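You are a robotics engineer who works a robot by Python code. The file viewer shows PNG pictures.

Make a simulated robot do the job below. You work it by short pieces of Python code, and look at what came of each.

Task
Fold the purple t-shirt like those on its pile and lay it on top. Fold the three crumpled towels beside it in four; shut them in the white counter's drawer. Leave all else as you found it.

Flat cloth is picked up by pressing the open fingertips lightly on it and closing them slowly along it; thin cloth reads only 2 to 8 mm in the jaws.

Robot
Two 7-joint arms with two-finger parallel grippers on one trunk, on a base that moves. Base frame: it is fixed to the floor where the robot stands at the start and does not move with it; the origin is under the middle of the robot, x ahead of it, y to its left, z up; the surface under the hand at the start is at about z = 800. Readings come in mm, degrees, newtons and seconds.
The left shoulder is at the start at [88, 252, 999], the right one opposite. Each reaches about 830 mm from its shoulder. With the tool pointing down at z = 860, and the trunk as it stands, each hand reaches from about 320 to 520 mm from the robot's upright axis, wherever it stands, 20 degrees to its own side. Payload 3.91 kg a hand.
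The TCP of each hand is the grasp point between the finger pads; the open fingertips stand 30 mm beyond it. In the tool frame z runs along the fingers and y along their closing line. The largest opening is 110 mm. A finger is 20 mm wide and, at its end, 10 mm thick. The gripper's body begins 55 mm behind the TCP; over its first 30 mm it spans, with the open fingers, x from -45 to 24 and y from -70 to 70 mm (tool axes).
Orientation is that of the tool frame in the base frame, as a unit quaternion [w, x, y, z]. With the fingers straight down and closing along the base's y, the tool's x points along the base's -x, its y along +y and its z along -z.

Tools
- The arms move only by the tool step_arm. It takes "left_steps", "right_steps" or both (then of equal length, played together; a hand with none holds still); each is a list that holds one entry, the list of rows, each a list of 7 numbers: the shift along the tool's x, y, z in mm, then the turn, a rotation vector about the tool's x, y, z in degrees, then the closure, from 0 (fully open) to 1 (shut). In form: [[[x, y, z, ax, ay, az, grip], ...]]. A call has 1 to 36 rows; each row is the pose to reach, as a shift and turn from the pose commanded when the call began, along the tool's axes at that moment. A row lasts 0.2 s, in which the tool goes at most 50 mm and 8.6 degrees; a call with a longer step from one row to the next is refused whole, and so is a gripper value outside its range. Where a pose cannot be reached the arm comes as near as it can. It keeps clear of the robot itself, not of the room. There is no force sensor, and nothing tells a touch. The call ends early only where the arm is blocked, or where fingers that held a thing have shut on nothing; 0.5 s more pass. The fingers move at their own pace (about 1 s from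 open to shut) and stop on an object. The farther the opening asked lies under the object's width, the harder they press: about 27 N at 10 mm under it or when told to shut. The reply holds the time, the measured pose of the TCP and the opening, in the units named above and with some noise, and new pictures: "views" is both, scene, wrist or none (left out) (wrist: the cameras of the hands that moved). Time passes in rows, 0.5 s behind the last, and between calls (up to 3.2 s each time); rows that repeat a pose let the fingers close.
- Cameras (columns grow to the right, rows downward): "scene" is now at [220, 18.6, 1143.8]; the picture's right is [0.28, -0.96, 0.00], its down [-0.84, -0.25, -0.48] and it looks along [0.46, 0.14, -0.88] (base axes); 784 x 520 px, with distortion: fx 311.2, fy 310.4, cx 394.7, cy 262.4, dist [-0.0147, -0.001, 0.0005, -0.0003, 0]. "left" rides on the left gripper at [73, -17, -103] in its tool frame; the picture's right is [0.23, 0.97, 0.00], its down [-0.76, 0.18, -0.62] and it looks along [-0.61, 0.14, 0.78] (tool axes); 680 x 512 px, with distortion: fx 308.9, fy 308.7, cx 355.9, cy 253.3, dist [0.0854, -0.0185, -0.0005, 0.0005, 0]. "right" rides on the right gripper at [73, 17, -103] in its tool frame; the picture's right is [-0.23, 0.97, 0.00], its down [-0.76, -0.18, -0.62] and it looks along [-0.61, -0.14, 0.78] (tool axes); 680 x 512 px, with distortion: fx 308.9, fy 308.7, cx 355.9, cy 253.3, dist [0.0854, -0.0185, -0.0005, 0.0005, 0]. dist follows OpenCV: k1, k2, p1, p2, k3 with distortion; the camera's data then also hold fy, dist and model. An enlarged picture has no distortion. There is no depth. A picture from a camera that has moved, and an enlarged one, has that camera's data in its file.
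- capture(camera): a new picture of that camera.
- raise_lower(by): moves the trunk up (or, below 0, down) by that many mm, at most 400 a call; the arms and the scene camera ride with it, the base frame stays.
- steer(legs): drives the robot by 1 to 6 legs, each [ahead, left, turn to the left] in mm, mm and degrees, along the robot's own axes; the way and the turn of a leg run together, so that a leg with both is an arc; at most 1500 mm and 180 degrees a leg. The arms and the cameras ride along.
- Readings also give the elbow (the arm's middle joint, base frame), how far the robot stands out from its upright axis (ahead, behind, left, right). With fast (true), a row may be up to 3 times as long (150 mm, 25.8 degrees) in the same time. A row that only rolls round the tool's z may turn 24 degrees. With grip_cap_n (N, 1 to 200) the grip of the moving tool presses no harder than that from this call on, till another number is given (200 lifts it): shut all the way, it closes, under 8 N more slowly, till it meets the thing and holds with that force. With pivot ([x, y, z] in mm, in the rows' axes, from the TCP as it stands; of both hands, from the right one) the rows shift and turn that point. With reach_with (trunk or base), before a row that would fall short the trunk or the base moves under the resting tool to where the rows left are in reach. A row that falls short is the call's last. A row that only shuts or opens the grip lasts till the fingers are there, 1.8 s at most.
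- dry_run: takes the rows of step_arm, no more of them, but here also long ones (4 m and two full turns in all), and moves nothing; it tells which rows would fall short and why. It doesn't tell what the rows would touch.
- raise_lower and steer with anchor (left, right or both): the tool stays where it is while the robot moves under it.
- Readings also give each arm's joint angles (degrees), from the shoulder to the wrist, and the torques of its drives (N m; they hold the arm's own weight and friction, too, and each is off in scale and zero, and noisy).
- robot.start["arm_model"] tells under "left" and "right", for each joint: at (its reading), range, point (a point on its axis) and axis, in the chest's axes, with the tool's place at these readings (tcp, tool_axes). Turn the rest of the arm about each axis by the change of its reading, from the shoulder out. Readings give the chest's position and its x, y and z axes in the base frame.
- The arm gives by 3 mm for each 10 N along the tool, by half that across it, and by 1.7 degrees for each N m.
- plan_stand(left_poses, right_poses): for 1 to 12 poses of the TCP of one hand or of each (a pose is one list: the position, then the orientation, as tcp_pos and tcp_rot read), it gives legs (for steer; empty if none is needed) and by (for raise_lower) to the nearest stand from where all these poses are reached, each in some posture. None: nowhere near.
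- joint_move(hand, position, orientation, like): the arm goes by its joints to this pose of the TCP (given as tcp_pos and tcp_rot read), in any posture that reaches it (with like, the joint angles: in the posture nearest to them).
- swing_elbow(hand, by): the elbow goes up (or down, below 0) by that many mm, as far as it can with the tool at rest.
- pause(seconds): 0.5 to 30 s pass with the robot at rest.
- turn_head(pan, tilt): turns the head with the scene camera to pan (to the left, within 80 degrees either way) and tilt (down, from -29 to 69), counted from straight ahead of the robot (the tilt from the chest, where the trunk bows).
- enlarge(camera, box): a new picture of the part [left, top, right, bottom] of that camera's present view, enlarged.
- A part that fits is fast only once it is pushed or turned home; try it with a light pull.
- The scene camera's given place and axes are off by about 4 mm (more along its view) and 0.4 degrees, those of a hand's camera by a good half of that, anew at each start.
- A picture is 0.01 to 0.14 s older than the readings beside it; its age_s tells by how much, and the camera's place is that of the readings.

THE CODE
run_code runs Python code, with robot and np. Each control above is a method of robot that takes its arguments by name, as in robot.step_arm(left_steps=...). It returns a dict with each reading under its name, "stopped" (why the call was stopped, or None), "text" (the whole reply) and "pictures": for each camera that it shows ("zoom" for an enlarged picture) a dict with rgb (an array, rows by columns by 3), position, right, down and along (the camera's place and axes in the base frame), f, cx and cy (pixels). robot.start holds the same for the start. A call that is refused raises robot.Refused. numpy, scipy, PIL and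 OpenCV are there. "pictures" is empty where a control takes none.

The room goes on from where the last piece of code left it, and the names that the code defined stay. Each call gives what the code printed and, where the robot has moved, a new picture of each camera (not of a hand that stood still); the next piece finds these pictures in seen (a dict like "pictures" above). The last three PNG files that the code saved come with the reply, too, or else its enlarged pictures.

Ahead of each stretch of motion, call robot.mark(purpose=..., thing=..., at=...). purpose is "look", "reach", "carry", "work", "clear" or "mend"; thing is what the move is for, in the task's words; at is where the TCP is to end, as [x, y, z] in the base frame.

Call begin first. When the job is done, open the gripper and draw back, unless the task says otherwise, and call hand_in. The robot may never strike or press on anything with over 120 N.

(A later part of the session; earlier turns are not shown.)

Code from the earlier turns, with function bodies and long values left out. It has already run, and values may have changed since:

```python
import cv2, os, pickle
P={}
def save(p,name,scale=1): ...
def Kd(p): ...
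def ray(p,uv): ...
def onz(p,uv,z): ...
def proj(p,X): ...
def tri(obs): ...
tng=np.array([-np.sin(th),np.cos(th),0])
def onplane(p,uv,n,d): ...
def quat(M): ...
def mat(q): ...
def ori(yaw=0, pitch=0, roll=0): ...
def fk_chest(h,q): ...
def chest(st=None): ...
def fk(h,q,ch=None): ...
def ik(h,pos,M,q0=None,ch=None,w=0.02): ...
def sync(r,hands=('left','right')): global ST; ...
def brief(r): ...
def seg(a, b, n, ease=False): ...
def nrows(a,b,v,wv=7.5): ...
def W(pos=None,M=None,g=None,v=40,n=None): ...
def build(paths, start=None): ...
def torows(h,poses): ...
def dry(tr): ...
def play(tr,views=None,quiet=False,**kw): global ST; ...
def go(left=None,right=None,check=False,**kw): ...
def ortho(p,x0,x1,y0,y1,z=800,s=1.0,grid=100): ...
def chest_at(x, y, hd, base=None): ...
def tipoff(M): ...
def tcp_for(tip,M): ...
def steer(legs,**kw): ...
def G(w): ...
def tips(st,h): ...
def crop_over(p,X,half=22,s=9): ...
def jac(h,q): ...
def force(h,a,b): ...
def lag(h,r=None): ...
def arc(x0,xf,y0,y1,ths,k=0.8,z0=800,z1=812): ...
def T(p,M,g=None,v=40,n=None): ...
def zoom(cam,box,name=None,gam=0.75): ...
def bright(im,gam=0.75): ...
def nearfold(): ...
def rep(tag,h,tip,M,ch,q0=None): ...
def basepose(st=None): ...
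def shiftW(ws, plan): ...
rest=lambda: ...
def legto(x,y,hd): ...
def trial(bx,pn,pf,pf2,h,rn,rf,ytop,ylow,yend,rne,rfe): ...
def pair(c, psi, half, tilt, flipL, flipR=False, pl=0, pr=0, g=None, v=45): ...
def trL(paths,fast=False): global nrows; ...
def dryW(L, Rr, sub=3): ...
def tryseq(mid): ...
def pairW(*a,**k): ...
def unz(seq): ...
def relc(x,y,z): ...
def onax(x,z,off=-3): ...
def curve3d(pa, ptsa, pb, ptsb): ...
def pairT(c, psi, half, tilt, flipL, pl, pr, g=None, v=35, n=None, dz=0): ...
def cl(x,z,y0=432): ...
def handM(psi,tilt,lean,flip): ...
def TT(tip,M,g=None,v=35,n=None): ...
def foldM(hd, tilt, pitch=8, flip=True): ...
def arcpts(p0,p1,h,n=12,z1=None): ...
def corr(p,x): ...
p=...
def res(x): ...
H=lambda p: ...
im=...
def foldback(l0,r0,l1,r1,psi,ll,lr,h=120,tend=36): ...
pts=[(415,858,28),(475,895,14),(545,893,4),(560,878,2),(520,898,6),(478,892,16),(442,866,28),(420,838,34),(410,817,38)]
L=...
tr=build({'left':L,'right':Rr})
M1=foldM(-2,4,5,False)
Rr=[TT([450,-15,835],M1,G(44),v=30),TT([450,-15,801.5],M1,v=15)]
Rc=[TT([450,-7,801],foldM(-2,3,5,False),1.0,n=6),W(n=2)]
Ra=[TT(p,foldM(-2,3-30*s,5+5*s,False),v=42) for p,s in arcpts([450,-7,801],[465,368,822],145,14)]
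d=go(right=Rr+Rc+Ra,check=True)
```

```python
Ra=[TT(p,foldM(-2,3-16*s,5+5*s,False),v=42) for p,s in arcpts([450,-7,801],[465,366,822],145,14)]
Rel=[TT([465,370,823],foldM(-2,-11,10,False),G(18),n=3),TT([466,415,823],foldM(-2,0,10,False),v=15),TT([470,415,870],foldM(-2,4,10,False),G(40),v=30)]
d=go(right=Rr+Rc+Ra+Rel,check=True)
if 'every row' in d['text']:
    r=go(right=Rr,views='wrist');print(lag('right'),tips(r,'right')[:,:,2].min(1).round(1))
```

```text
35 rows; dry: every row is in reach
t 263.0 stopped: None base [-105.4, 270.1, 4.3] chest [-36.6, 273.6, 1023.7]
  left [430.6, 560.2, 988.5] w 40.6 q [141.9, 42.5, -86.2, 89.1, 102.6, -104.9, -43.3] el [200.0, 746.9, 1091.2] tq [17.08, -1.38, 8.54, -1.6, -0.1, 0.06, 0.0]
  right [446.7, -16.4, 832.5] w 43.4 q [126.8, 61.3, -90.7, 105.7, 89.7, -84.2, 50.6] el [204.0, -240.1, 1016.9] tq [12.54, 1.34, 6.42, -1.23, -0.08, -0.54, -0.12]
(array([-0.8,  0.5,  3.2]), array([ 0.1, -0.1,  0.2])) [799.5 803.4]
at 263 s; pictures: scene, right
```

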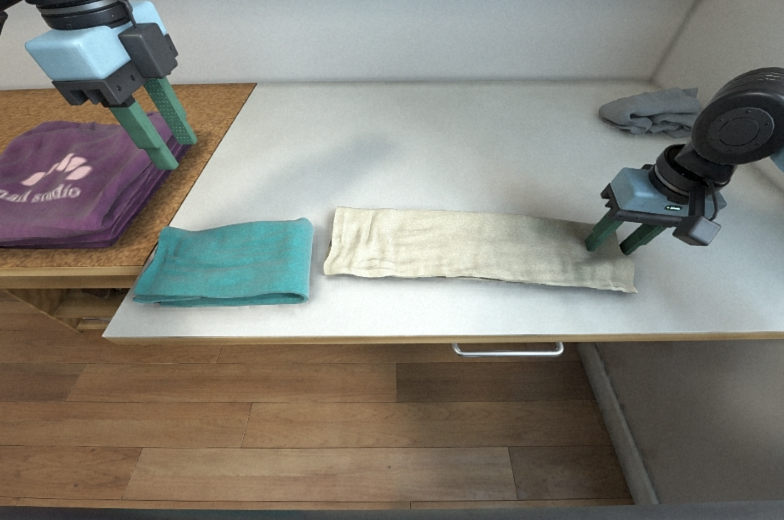

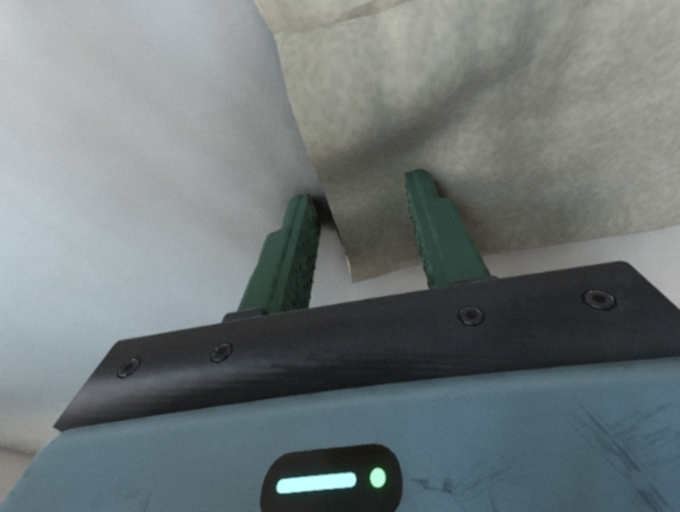

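```python
r=go(right=Rc)
if r['right_width']>3:
    r=go(right=Ra,views='both')
    save(bright(ortho(H(r['pictures']['scene']),300,600,130,470,812,2.6,20),1),'a')
```

```text
t 264.7 stopped: None base [-105.4, 270.1, 4.3] chest [-36.5, 273.5, 1023.6]
  left [430.7, 560.1, 988.4] w 40.6 q [141.9, 42.5, -86.2, 89.1, 102.6, -104.9, -43.3] el [200.0, 746.9, 1091.2] tq [16.84, -1.36, 8.44, -1.76, -0.13, 0.04, -0.04]
  right [447.1, -8.7, 833.2] w 11.0 q [126.9, 60.1, -90.6, 106.1, 89.0, -84.9, 52.4] el [210.1, -236.1, 1018.1] tq [12.77, 0.88, 6.04, -0.76, 0.04, -0.27, -0.03]
t 268.0 stopped: None base [-105.4, 270.1, 4.3] chest [-36.6, 273.5, 1025.5]
  left [431.1, 559.9, 988.3] w 40.6 q [141.8, 42.5, -86.5, 89.2, 102.6, -104.6, -43.3] el [200.1, 747.0, 1093.2] tq [17.18, -1.1, 8.53, -1.53, -0.07, 0.08, -0.02]
  right [459.8, 372.1, 848.9] w 10.7 q [131.9, -9.2, -97.6, 61.2, 87.1, -95.6, 74.2] el [313.9, 128.9, 1048.8] tq [20.02, 2.43, 7.15, -2.26, -0.29, -0.45, -0.01]
at 268 s; pictures: scene, right, a.png
```

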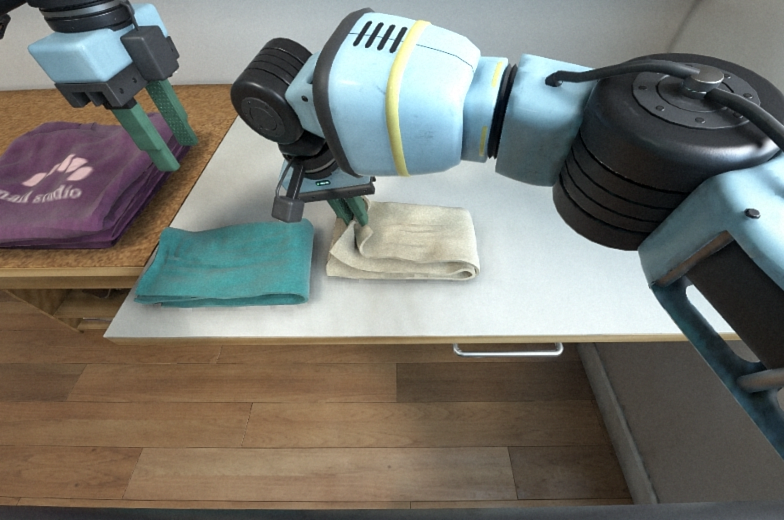

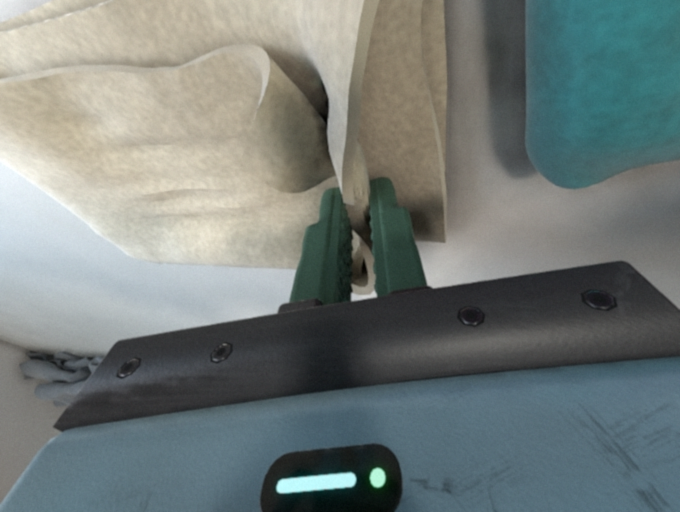

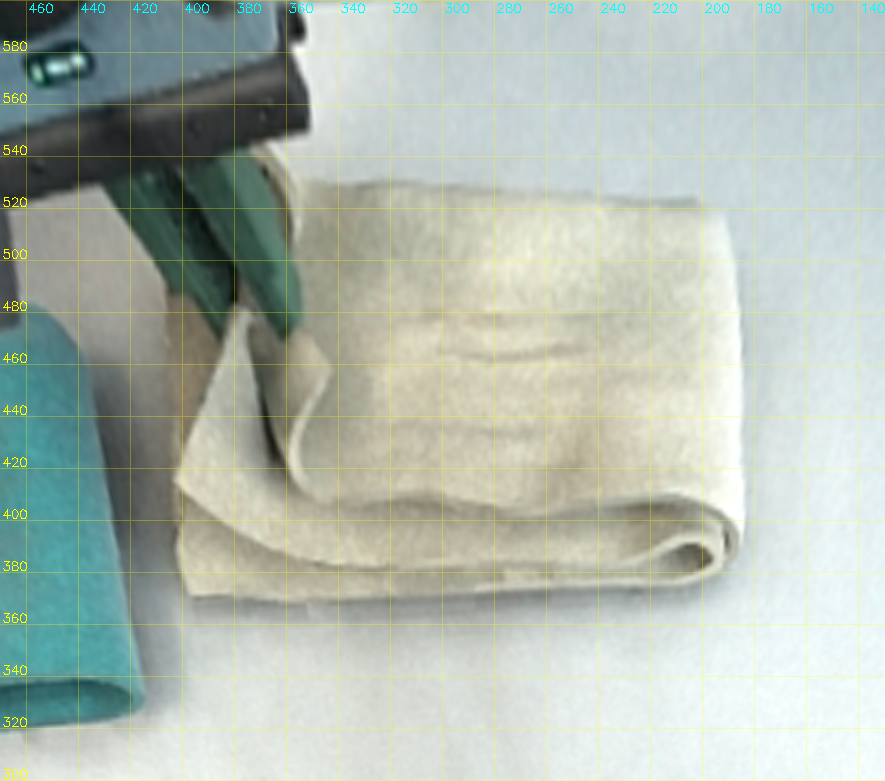

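```python
robot.mark(purpose='clear',thing='beige towel',at=[480,330,920])
Rel=[TT([463,369,823],foldM(-2,-11,10,False),G(22),n=3),TT([458,412,823],foldM(-2,0,10,False),v=15),TT([462,412,865],foldM(-2,4,10,False),G(30),v=30),TT([470,330,895],foldM(-2,4,5,False),v=45)]
r=go(right=Rel,views='both');P['s36']=r['pictures']['scene'];P['r36']=r['pictures']['right']
save(bright(ortho(H(P['s36']),300,600,130,470,815,2.6,20),1),'a');zoom('scene',[305,180,495,306],'b',1)
```

```text
t 270.4 stopped: None base [-105.4, 270.2, 4.3] chest [-36.4, 273.9, 1025.8]
  left [431.3, 560.2, 987.8] w 40.6 q [141.7, 42.5, -86.5, 89.3, 102.5, -104.6, -43.3] el [200.1, 747.0, 1093.2] tq [17.61, -1.34, 8.56, -1.77, -0.06, -0.04, -0.03]
  right [467.4, 328.3, 922.3] w 30.2 q [134.7, 7.4, -87.2, 74.5, 94.5, -91.1, 73.8] el [327.0, 34.9, 1073.0] tq [22.3, 2.24, 8.21, -2.49, -0.11, -0.55, -0.09]
at 270 s; pictures: scene, right, a.png, b.png
```

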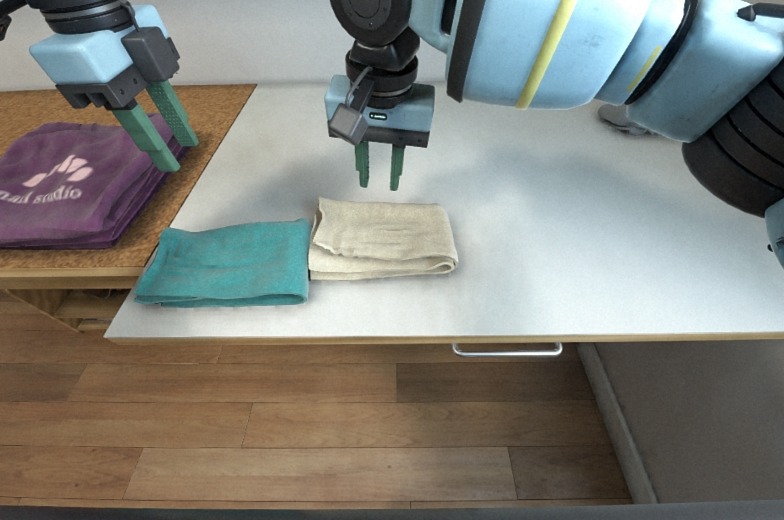

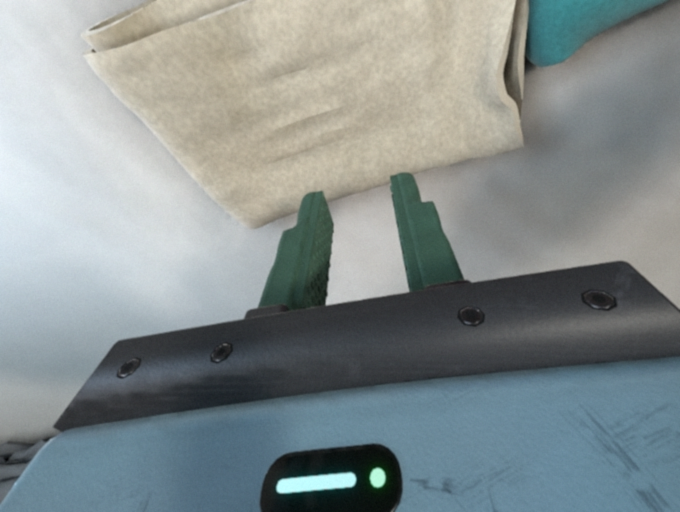

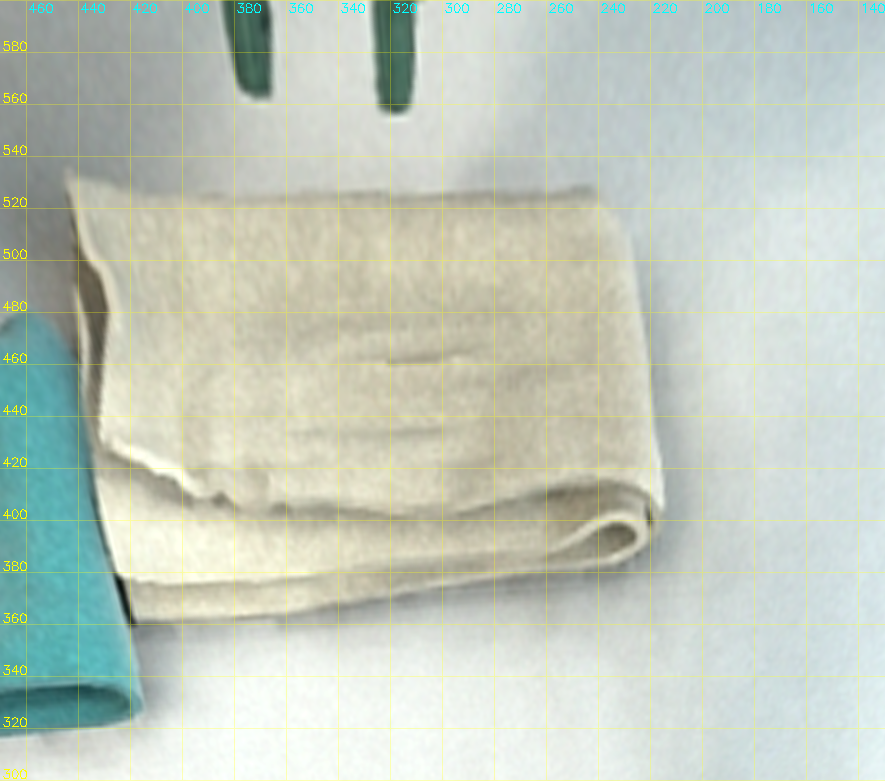

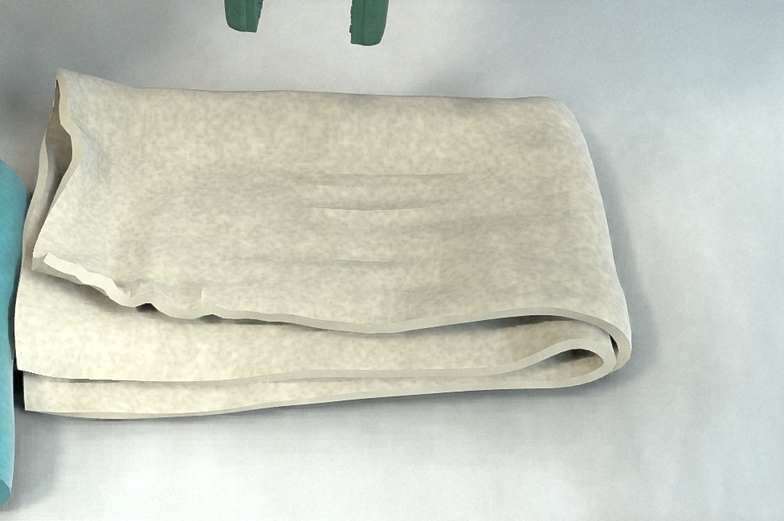

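```python
zl=zoom('left',[200,190,420,355],'a',1);zs=zoom('scene',[295,225,375,290],'b',1)
print(onz(H(zs),[(0,0)],810))
```

```text
[[467.2 484.5 810. ]]
at 270 s; pictures: a.png, b.png
```

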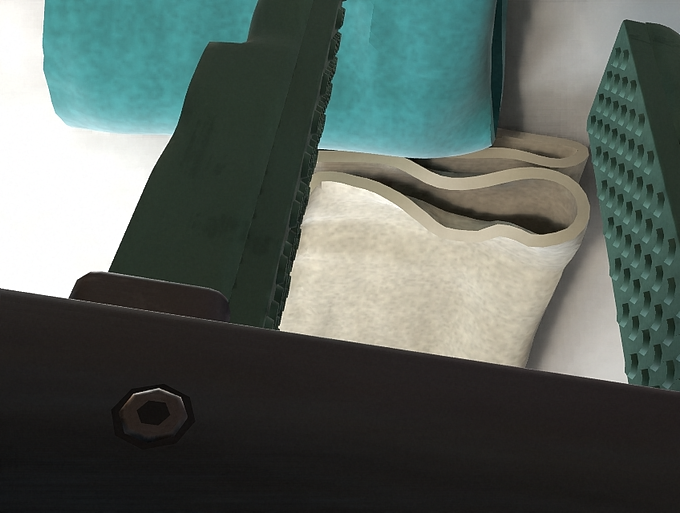

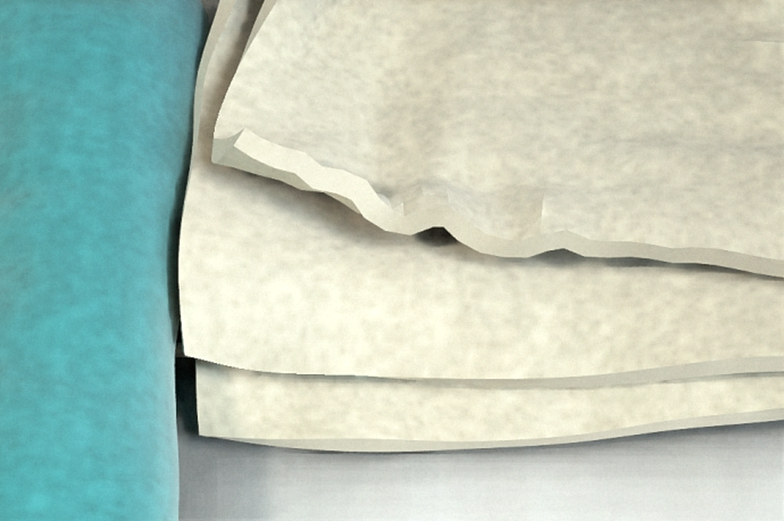

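```python
robot.mark(purpose='reach',thing='grey towel',at=[760,-130,940])
r=go(right=[T(relc(585,-300,925),ori(0,22),G(40),v=48)],left=[T(relc(500,240,930),ori(-85,0),v=48)])
print(r['stands out'])
r=steer([legto(135,150,2)])
r=robot.turn_head(pan=-25,tilt=38);ST=r;P['s37']=r['pictures']['scene'];P['r37']=robot.capture(camera='right')['pictures']['right']
uv,_=proj(H(P['s37']),[[870,-270,830]]);u,v=uv[0];print(uv)
P['z37']=zoom('scene',[u-85,v-56,u+85,v+56],'a',0.8)
```

```text
t 272.2 stopped: None base [-105.4, 270.2, 4.3] chest [-35.8, 273.6, 1023.3]
  left [376.7, 547.0, 959.6] w 40.6 q [140.7, 48.6, -86.3, 105.2, 104.0, -102.0, -31.0] el [178.0, 771.9, 1079.1] tq [15.63, -2.02, 8.91, -1.6, -0.03, -0.07, -0.01]
  right [498.5, 14.5, 956.8] w 40.2 q [138.9, 54.2, -87.2, 103.2, 83.4, -88.4, 52.8] el [229.1, -213.0, 1065.0] tq [17.68, -0.51, 8.87, -2.07, -0.54, -0.38, -0.02]
[610.0, 320.0, 550.0, 570.0]
t 274.4 stopped: None base [136.1, 149.8, 1.9] chest [204.2, 151.6, 1023.2]
  left [627.6, 408.0, 959.8] w 40.6 q [140.7, 48.5, -86.3, 105.1, 104.0, -102.0, -31.1] el [438.1, 640.9, 1079.0] tq [15.27, -1.56, 8.47, -1.77, -0.11, -0.06, -0.05]
  right [727.5, -128.4, 956.0] w 40.2 q [138.9, 54.1, -87.3, 103.2, 83.4, -88.5, 53.0] el [449.1, -344.1, 1065.1] tq [17.25, 0.04, 8.84, -2.6, -0.46, -0.36, -0.03]
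[[467.34611591 217.80883643]]
at 276 s; pictures: scene, right, left, a.png
```

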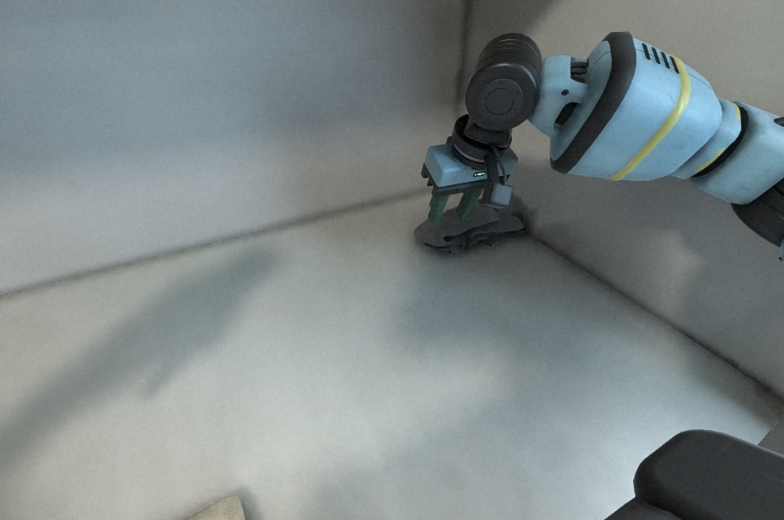

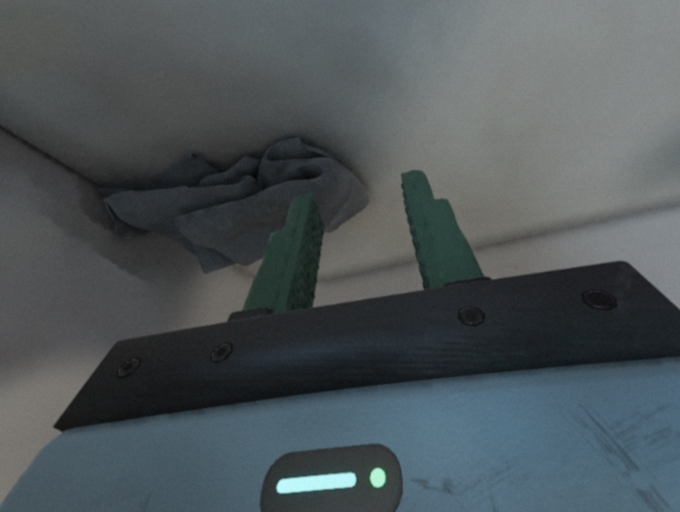

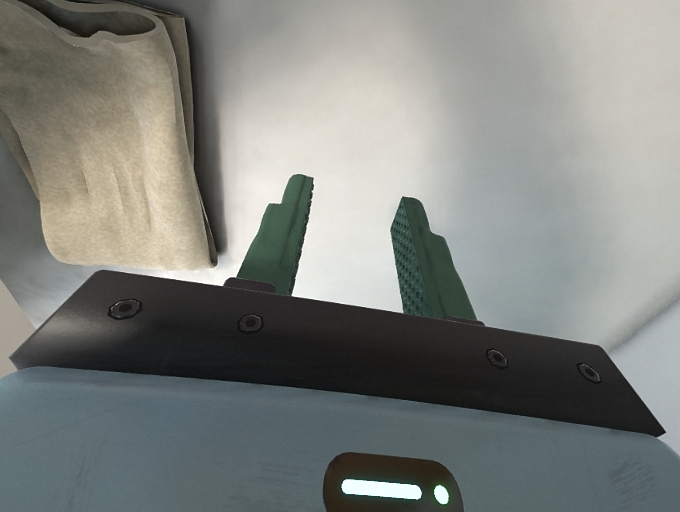

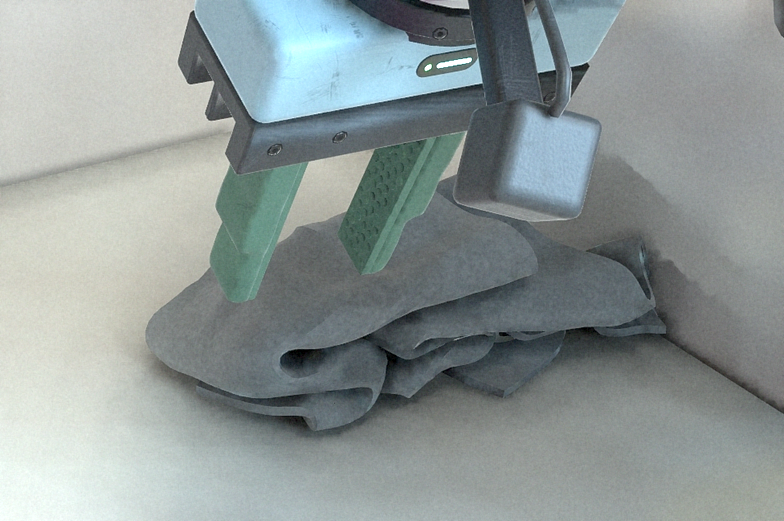

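```python
P['z37r']=zoom('right',[80,110,390,300],'a',0.8)
zz=H(P['z37'])
print('G1',tri([(zz,(537,274)),(P['r37'],(175,219))]))
print('G2',tri([(zz,(505,395)),(P['r37'],(193,153))]))
print(onz(H(P['s37']),[(783,402),(650,318),(540,238)],799)@tng)
save(bright(cv2.resize(P['r14']['rgb'][160:345,0:290],None,fx=4.5,fy=4.5,interpolation=cv2.INTER_CUBIC)),'b')
```

```text
G1 (array([ 777.4, -274.7,  873.2]), [0.2, 0.2])
G2 (array([ 762.5, -257.1,  825.2]), [0.2, 0.2])
[-438.5808905  -432.46425079 -458.56209025]
at 276 s; pictures: a.png, b.png
```

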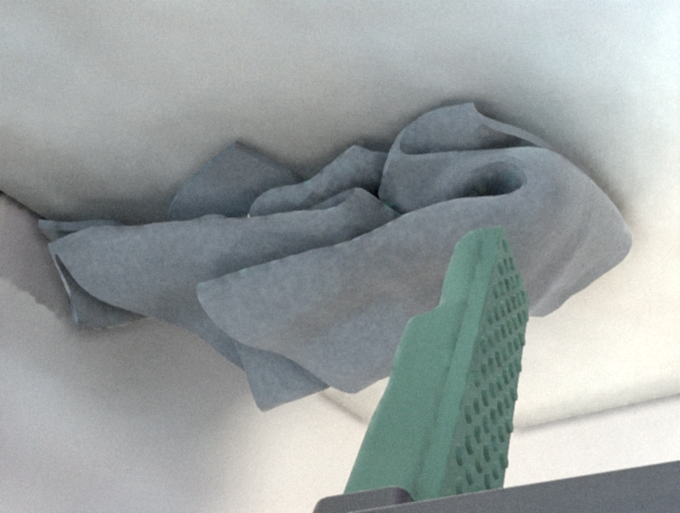

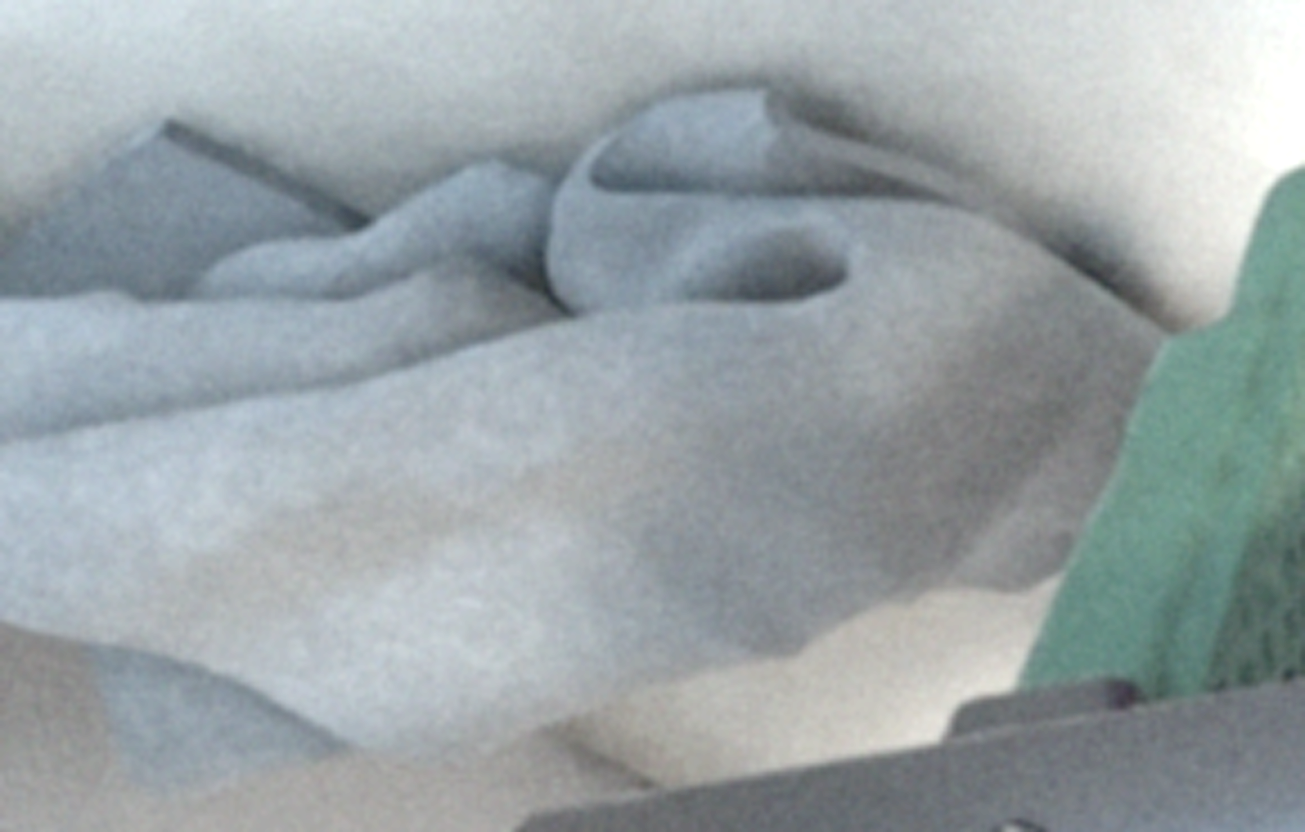

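```python
print(onz(P['z37r'],[(237,142),(300,172),(172,198)],802),onz(P['r14'],[(166/4.5,160+122/4.5),(365/4.5,160+220/4.5),(0,160+240/4.5)],802),onz(zz,[(505,395),(450,372),(560,350)],802))
r=robot.swing_elbow(hand='right',by=70);sync(r,['right']);brief(r);print(r['stands out'])
```

```text
[[ 779.4 -275.3  802. ]
 [ 800.6 -262.4  802. ]
 [ 796.3 -319.7  802. ]] [[ 779.2 -277.   802. ]
 [ 802.4 -265.9  802. ]
 [ 795.2 -323.2  802. ]] [[ 787.8 -281.5  802. ]
 [ 813.8 -269.6  802. ]
 [ 808.  -328.7  802. ]]
t 276.9 stopped: None base [136.5, 149.6, 1.9] chest [203.9, 151.8, 1023.5]
  left [627.4, 408.1, 960.2] w 40.6 q [140.7, 48.5, -86.3, 105.1, 104.0, -102.0, -31.1] el [438.1, 640.9, 1079.0] tq [15.08, -1.55, 8.29, -1.27, -0.11, 0.02, -0.03]
  right [727.2, -127.8, 956.8] w 40.2 q [160.7, 51.1, -116.5, 103.1, 93.8, -74.1, 53.6] el [431.0, -334.9, 1134.9] tq [16.48, -2.55, 8.85, -4.35, -0.38, -0.37, -0.07]
[610.0, 320.0, 550.0, 570.0]
at 277 s; pictures: scene
```

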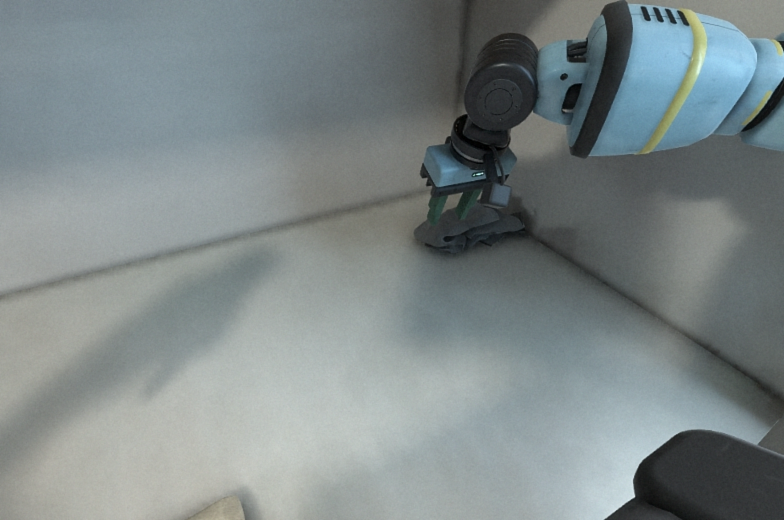

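```python
r=steer([[12,60,0]])
MG=ori(17,12,2)
e2=np.array([0.33,-0.94,0]);nn=np.array([0.94,0.33,0]);G2=np.array([779,-276,798.])
tg=G2+12*e2+5*nn
for p_ in ([760,-150,900],[775,-230,880],tg+[0,0,55],tg): rep('','right',p_,MG,chest())
Rr=[T([775,-230,890],MG,G(36),v=45),T(tg+[0,0,55],MG,v=35)]
d=go(right=Rr+[T(tg,MG)],check=True)
```

```text
t 278.4 stopped: None base [140.6, 211.0, 1.8] chest [213.6, 212.3, 1023.4]
  left [637.2, 468.4, 959.7] w 40.6 q [140.6, 48.5, -86.3, 105.1, 104.0, -102.0, -31.1] el [447.8, 700.8, 1078.9] tq [15.63, -1.26, 8.38, -1.99, -0.08, 0.03, -0.05]
  right [737.3, -67.8, 956.7] w 40.2 q [160.5, 51.2, -116.4, 103.1, 93.8, -74.2, 53.6] el [440.9, -275.0, 1134.0] tq [17.04, -3.3, 8.53, -3.93, -0.44, -0.34, 0.0]
 right [ 153.   54. -113.   84.  105.  -79.   11.] err 0 0 elbow [ 444. -287. 1102.]
 right [ 149.   57. -114.   72.  106.  -79.   -3.] err 0 0 elbow [ 438. -297. 1085.]
 right [ 144.   56. -112.   60.  107.  -78.  -14.] err 0 0 elbow [ 447. -294. 1068.]
 right [ 138.   57. -113.   61.  107.  -72.  -14.] err 0 0 elbow [ 449. -296. 1047.]
8 rows; dry: every row is in reach
at 278 s; pictures: scene, right, left
```

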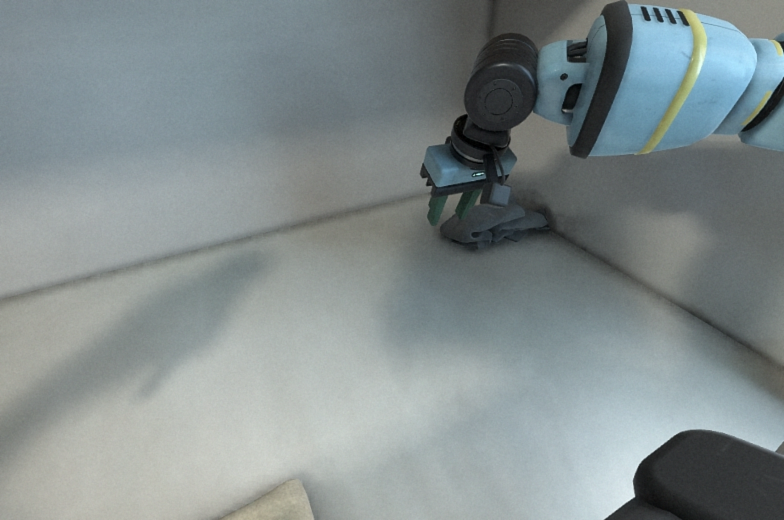

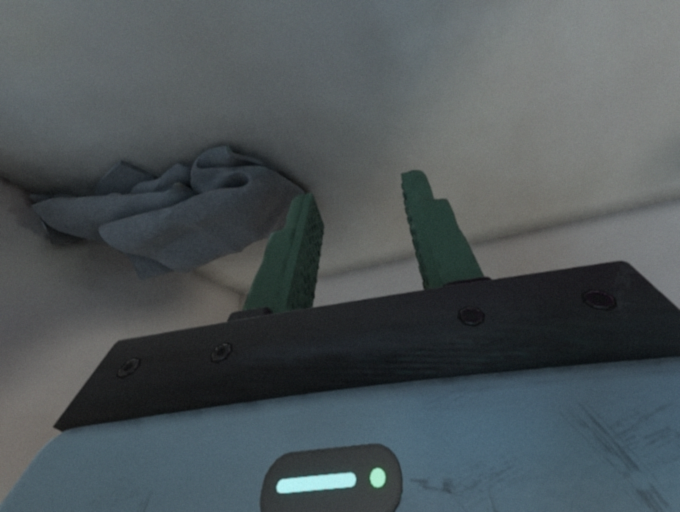

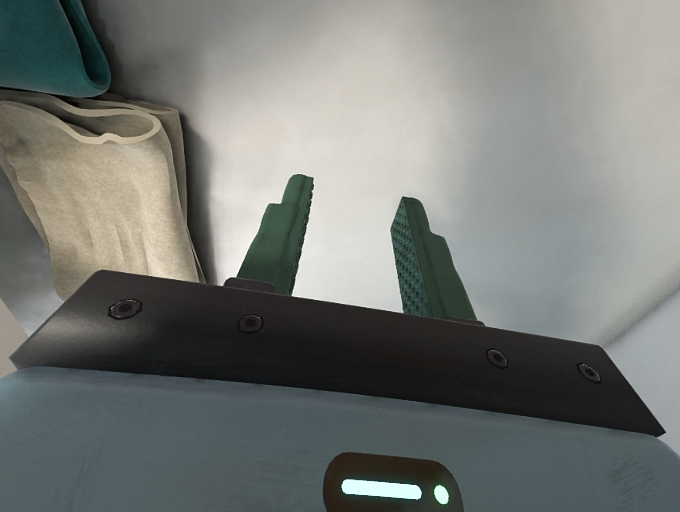

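```python
print(brief(ST) if 'brief' in globals() else '')
r=robot.capture(camera='scene'); P['scene']=r['pictures']['scene']
r2=robot.capture(camera='right'); P['right']=r2['pictures']['right']
save(P['scene']['rgb'],'s.png',1.5); save(P['right']['rgb'],'r.png',1.5)
```

```text
t 278.4 stopped: None base [140.6, 211.0, 1.8] chest [213.6, 212.3, 1023.4]
  left [637.2, 468.4, 959.7] w 40.6 q [140.6, 48.5, -86.3, 105.1, 104.0, -102.0, -31.1] el [447.8, 700.8, 1078.9] tq [15.63, -1.26, 8.38, -1.99, -0.08, 0.03, -0.05]
  right [737.3, -67.8, 956.7] w 40.2 q [160.5, 51.2, -116.4, 103.1, 93.8, -74.2, 53.6] el [440.9, -275.0, 1134.0] tq [17.04, -3.3, 8.53, -3.93, -0.44, -0.34, 0.0]
None
at 278 s; pictures: s.png.png, r.png.png
```

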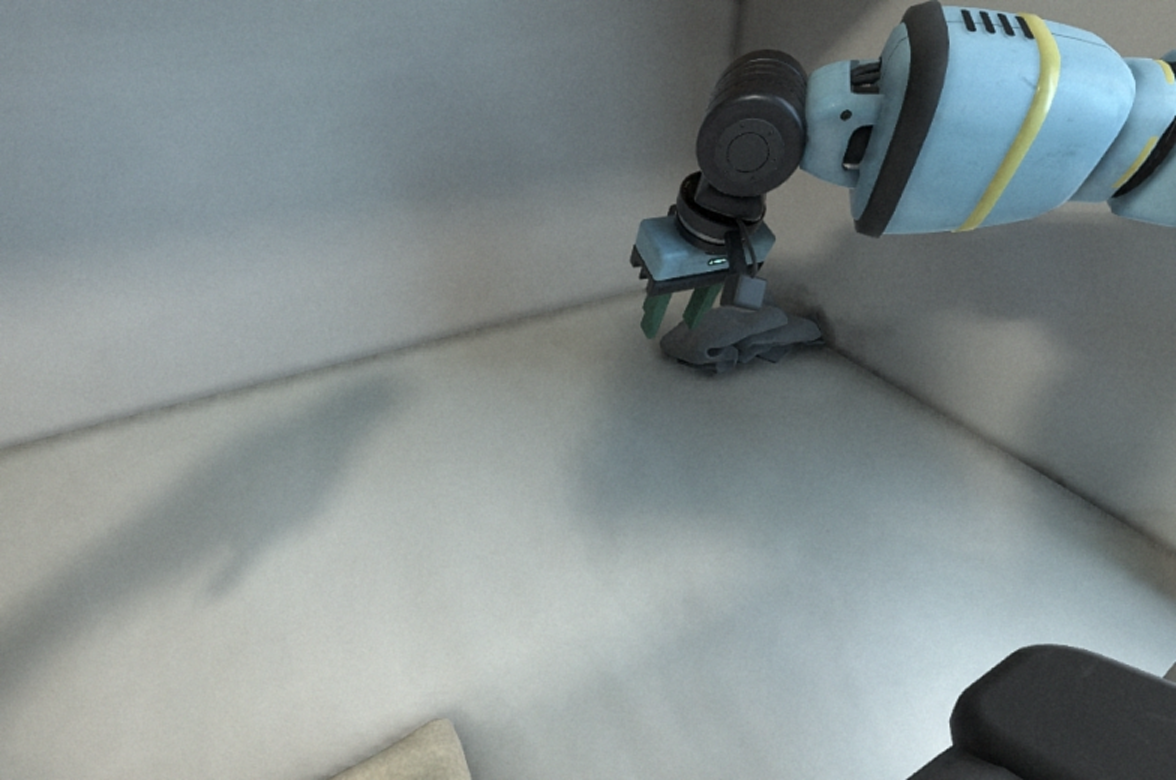

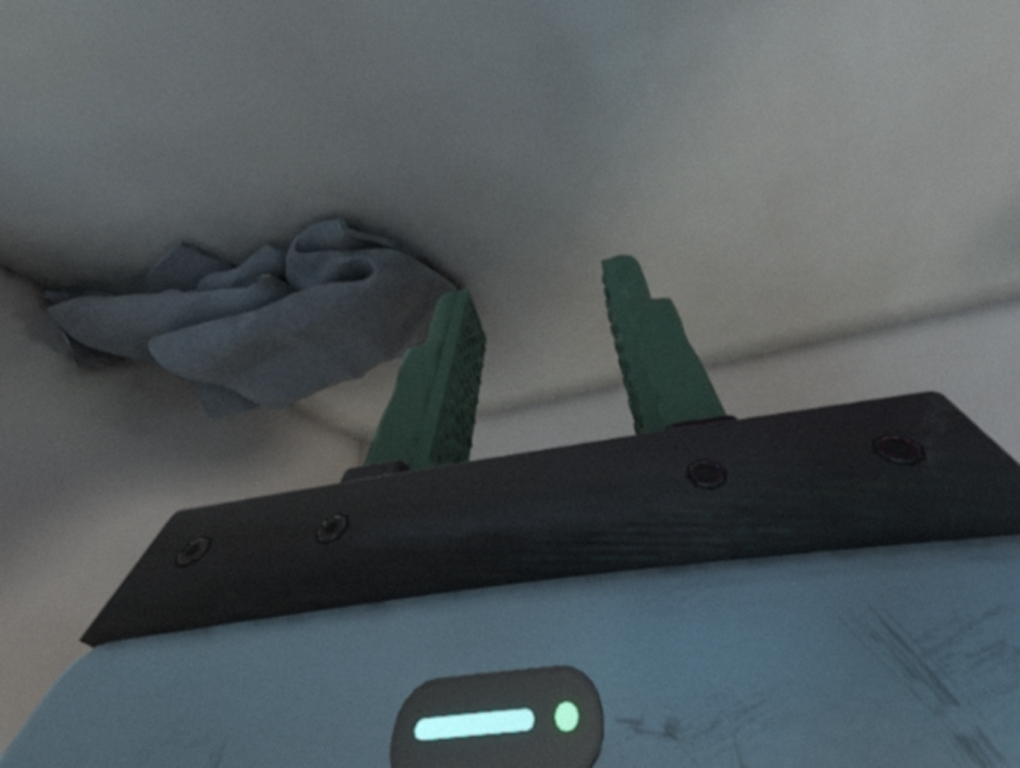

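```python
print(G2,e1,e2,nn,tg)
print(go(right=Rr,check=True))
robot.mark(purpose='reach',thing='grey towel',at=[float(v) for v in tg+[0,0,28]])
r=go(right=Rr,views='both')
p=r['pictures']['right'];P['right']=p
im=ortho(p,700,960,-420,-100,z=802,s=3,grid=50)
for q in tips(ST,'right') if False else []: pass
save(bright(im,0.7),'o')
```

```text
Traceback (most recent call last):
  File "code113", line 2, in <module>
    print(G2,e1,e2,nn,tg)
             ^^
NameError: name 'e1' is not defined
at 278 s; pictures: none, as the robot has not moved
```

```python
for n_ in ['G2','e2','nn','tg','MG']:
    print(n_, globals().get(n_))
print([ (w['pos'],w['g']) for w in Rr])
print(go(right=Rr,check=True))
im=ortho(P['right'],700,980,-430,-80,z=802,s=3,grid=50)
save(bright(im,0.6),'o')
```

```text
G2 [ 779. -276.  798.]
e2 [ 0.33 -0.94  0.  ]
nn [0.94 0.33 0.  ]
tg [ 787.66 -285.63  798.  ]
MG [[-0.9354072  -0.29913256  0.18850219]
 [-0.28598268  0.95360075  0.09412502]
 [-0.20791169  0.03413686 -0.97755174]]
[(array([ 778.69900622, -229.96392379,  921.4056691 ]), 0.6727272727272727), (array([ 791.35900622, -285.59392379,  884.4056691 ]), None)]
6 rows; dry: every row is in reach
{'stopped': None, 'text': 'every row is in reach', 'every row is in reach': '', 'pictures': {}}
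at 278 s; pictures: scene, o.png
```

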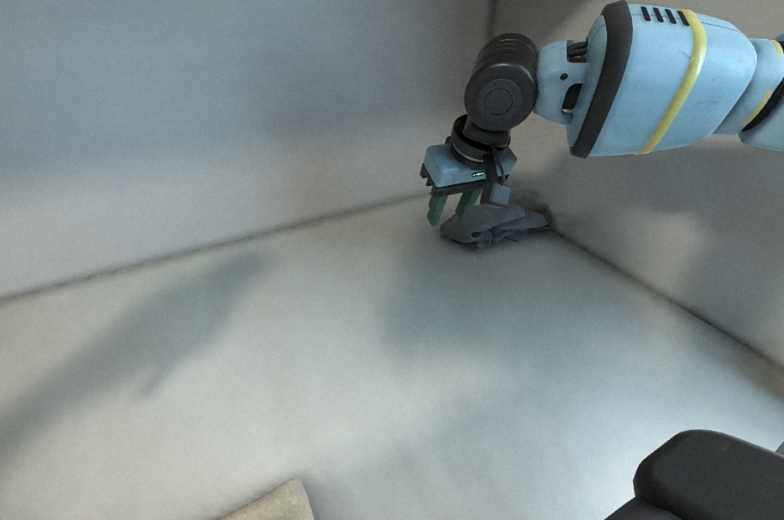

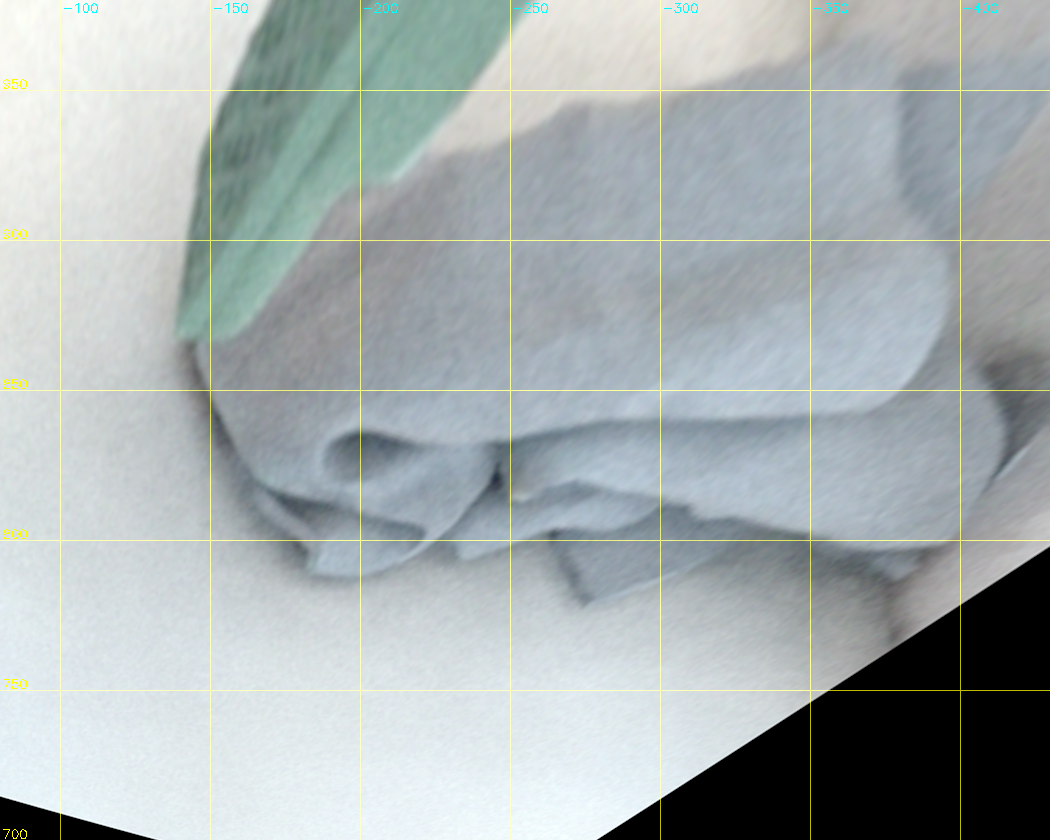

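```python
robot.mark(purpose='reach',thing='grey towel',at=[float(v) for v in tg+[0,0,28]])
r=go(right=Rr,views='both')
p=r['pictures']['right'];P['right']=p
def ovl(p,x0,x1,y0,y1,z,s,grid,polys,gam=0.65):
    im=bright(ortho(p,x0,x1,y0,y1,z=z,s=s,grid=grid),gam).copy()
    for pl in polys:
        pts=np.array([[(y1-q[1])*s,(x1-q[0])*s] for q in pl]).round().astype(np.int32)
        cv2.polylines(im,[pts],True,(255,0,0),1)
    return im
def padsat(w,width):
    pos,M=w['pos'],w['M']
    return [[pos+M@np.array([x,s*(width/2+y),30]) for x,y in((10,0),(10,10),(-10,10),(-10,0))] for s in(-1,1)]
im=ovl(p,730,880,-380,-200,802,5,25,padsat(T(tg,MG),36))
save(im,'o')
```

```text
t 280.1 stopped: None base [140.6, 211.3, 1.8] chest [213.6, 212.1, 1023.3]
  left [637.3, 468.2, 960.0] w 40.6 q [140.7, 48.5, -86.3, 105.1, 104.0, -102.0, -31.1] el [447.8, 700.8, 1078.9] tq [14.94, -1.78, 8.37, -1.89, -0.08, 0.0, -0.01]
  right [791.0, -285.8, 883.5] w 37.2 q [141.1, 56.7, -107.7, 59.9, 104.7, -79.8, -13.9] el [448.0, -295.0, 1060.0] tq [18.91, -1.58, 7.41, -2.1, -0.15, -0.28, -0.03]
at 280 s; pictures: scene, right, o.png
```

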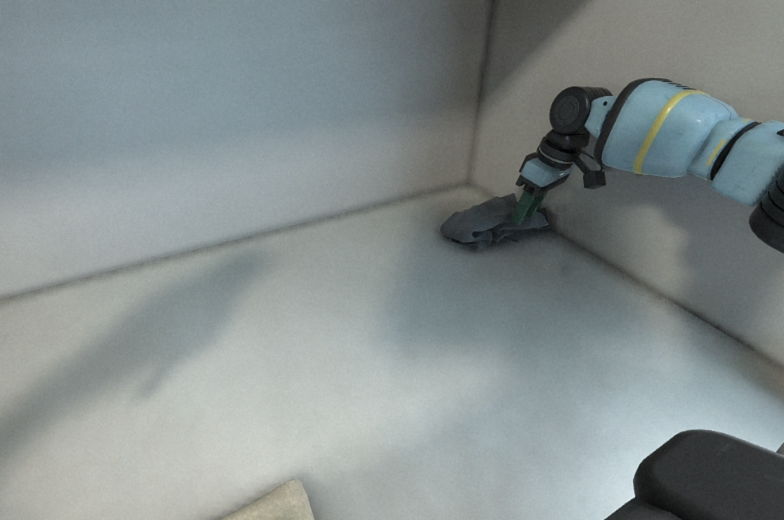

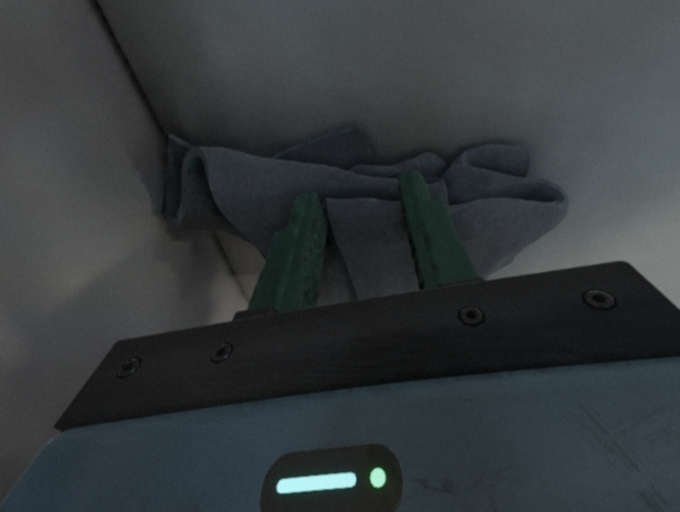

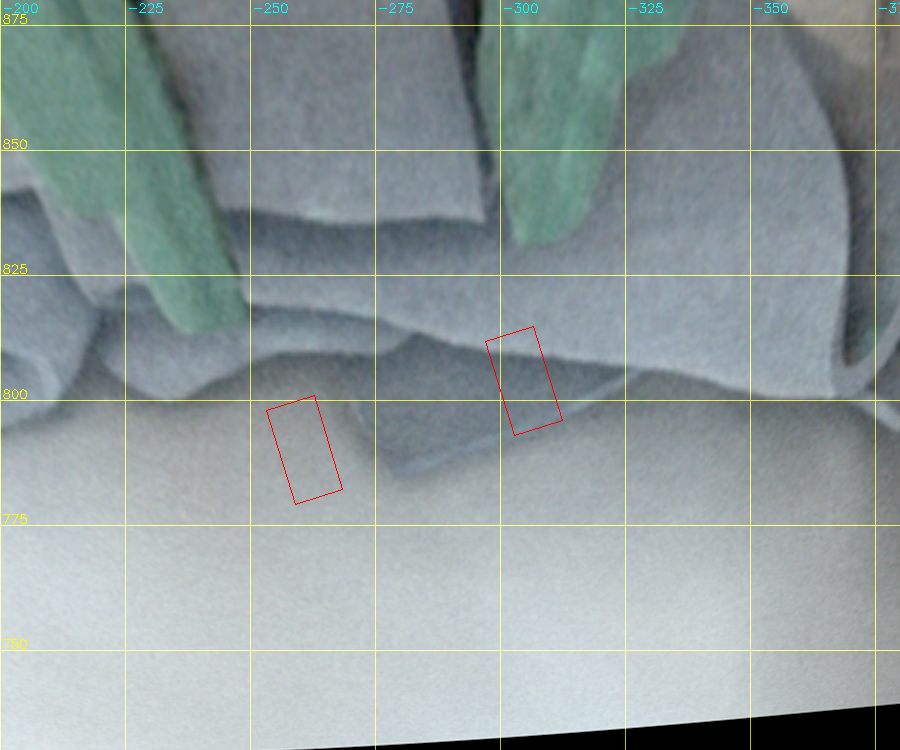

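```python
z1=zoom('right',[150,90,600,330],'z1',0.55)
z2=zoom('scene',[430,180,560,270],'z2',0.55)
pold=r2['pictures']['right']
save(bright(cv2.resize(pold['rgb'][130:300,10:330],None,fx=3.5,fy=3.5,interpolation=cv2.INTER_CUBIC),0.55),'z3')
```

```text
at 280 s; pictures: z1.png, z2.png, z3.png
```

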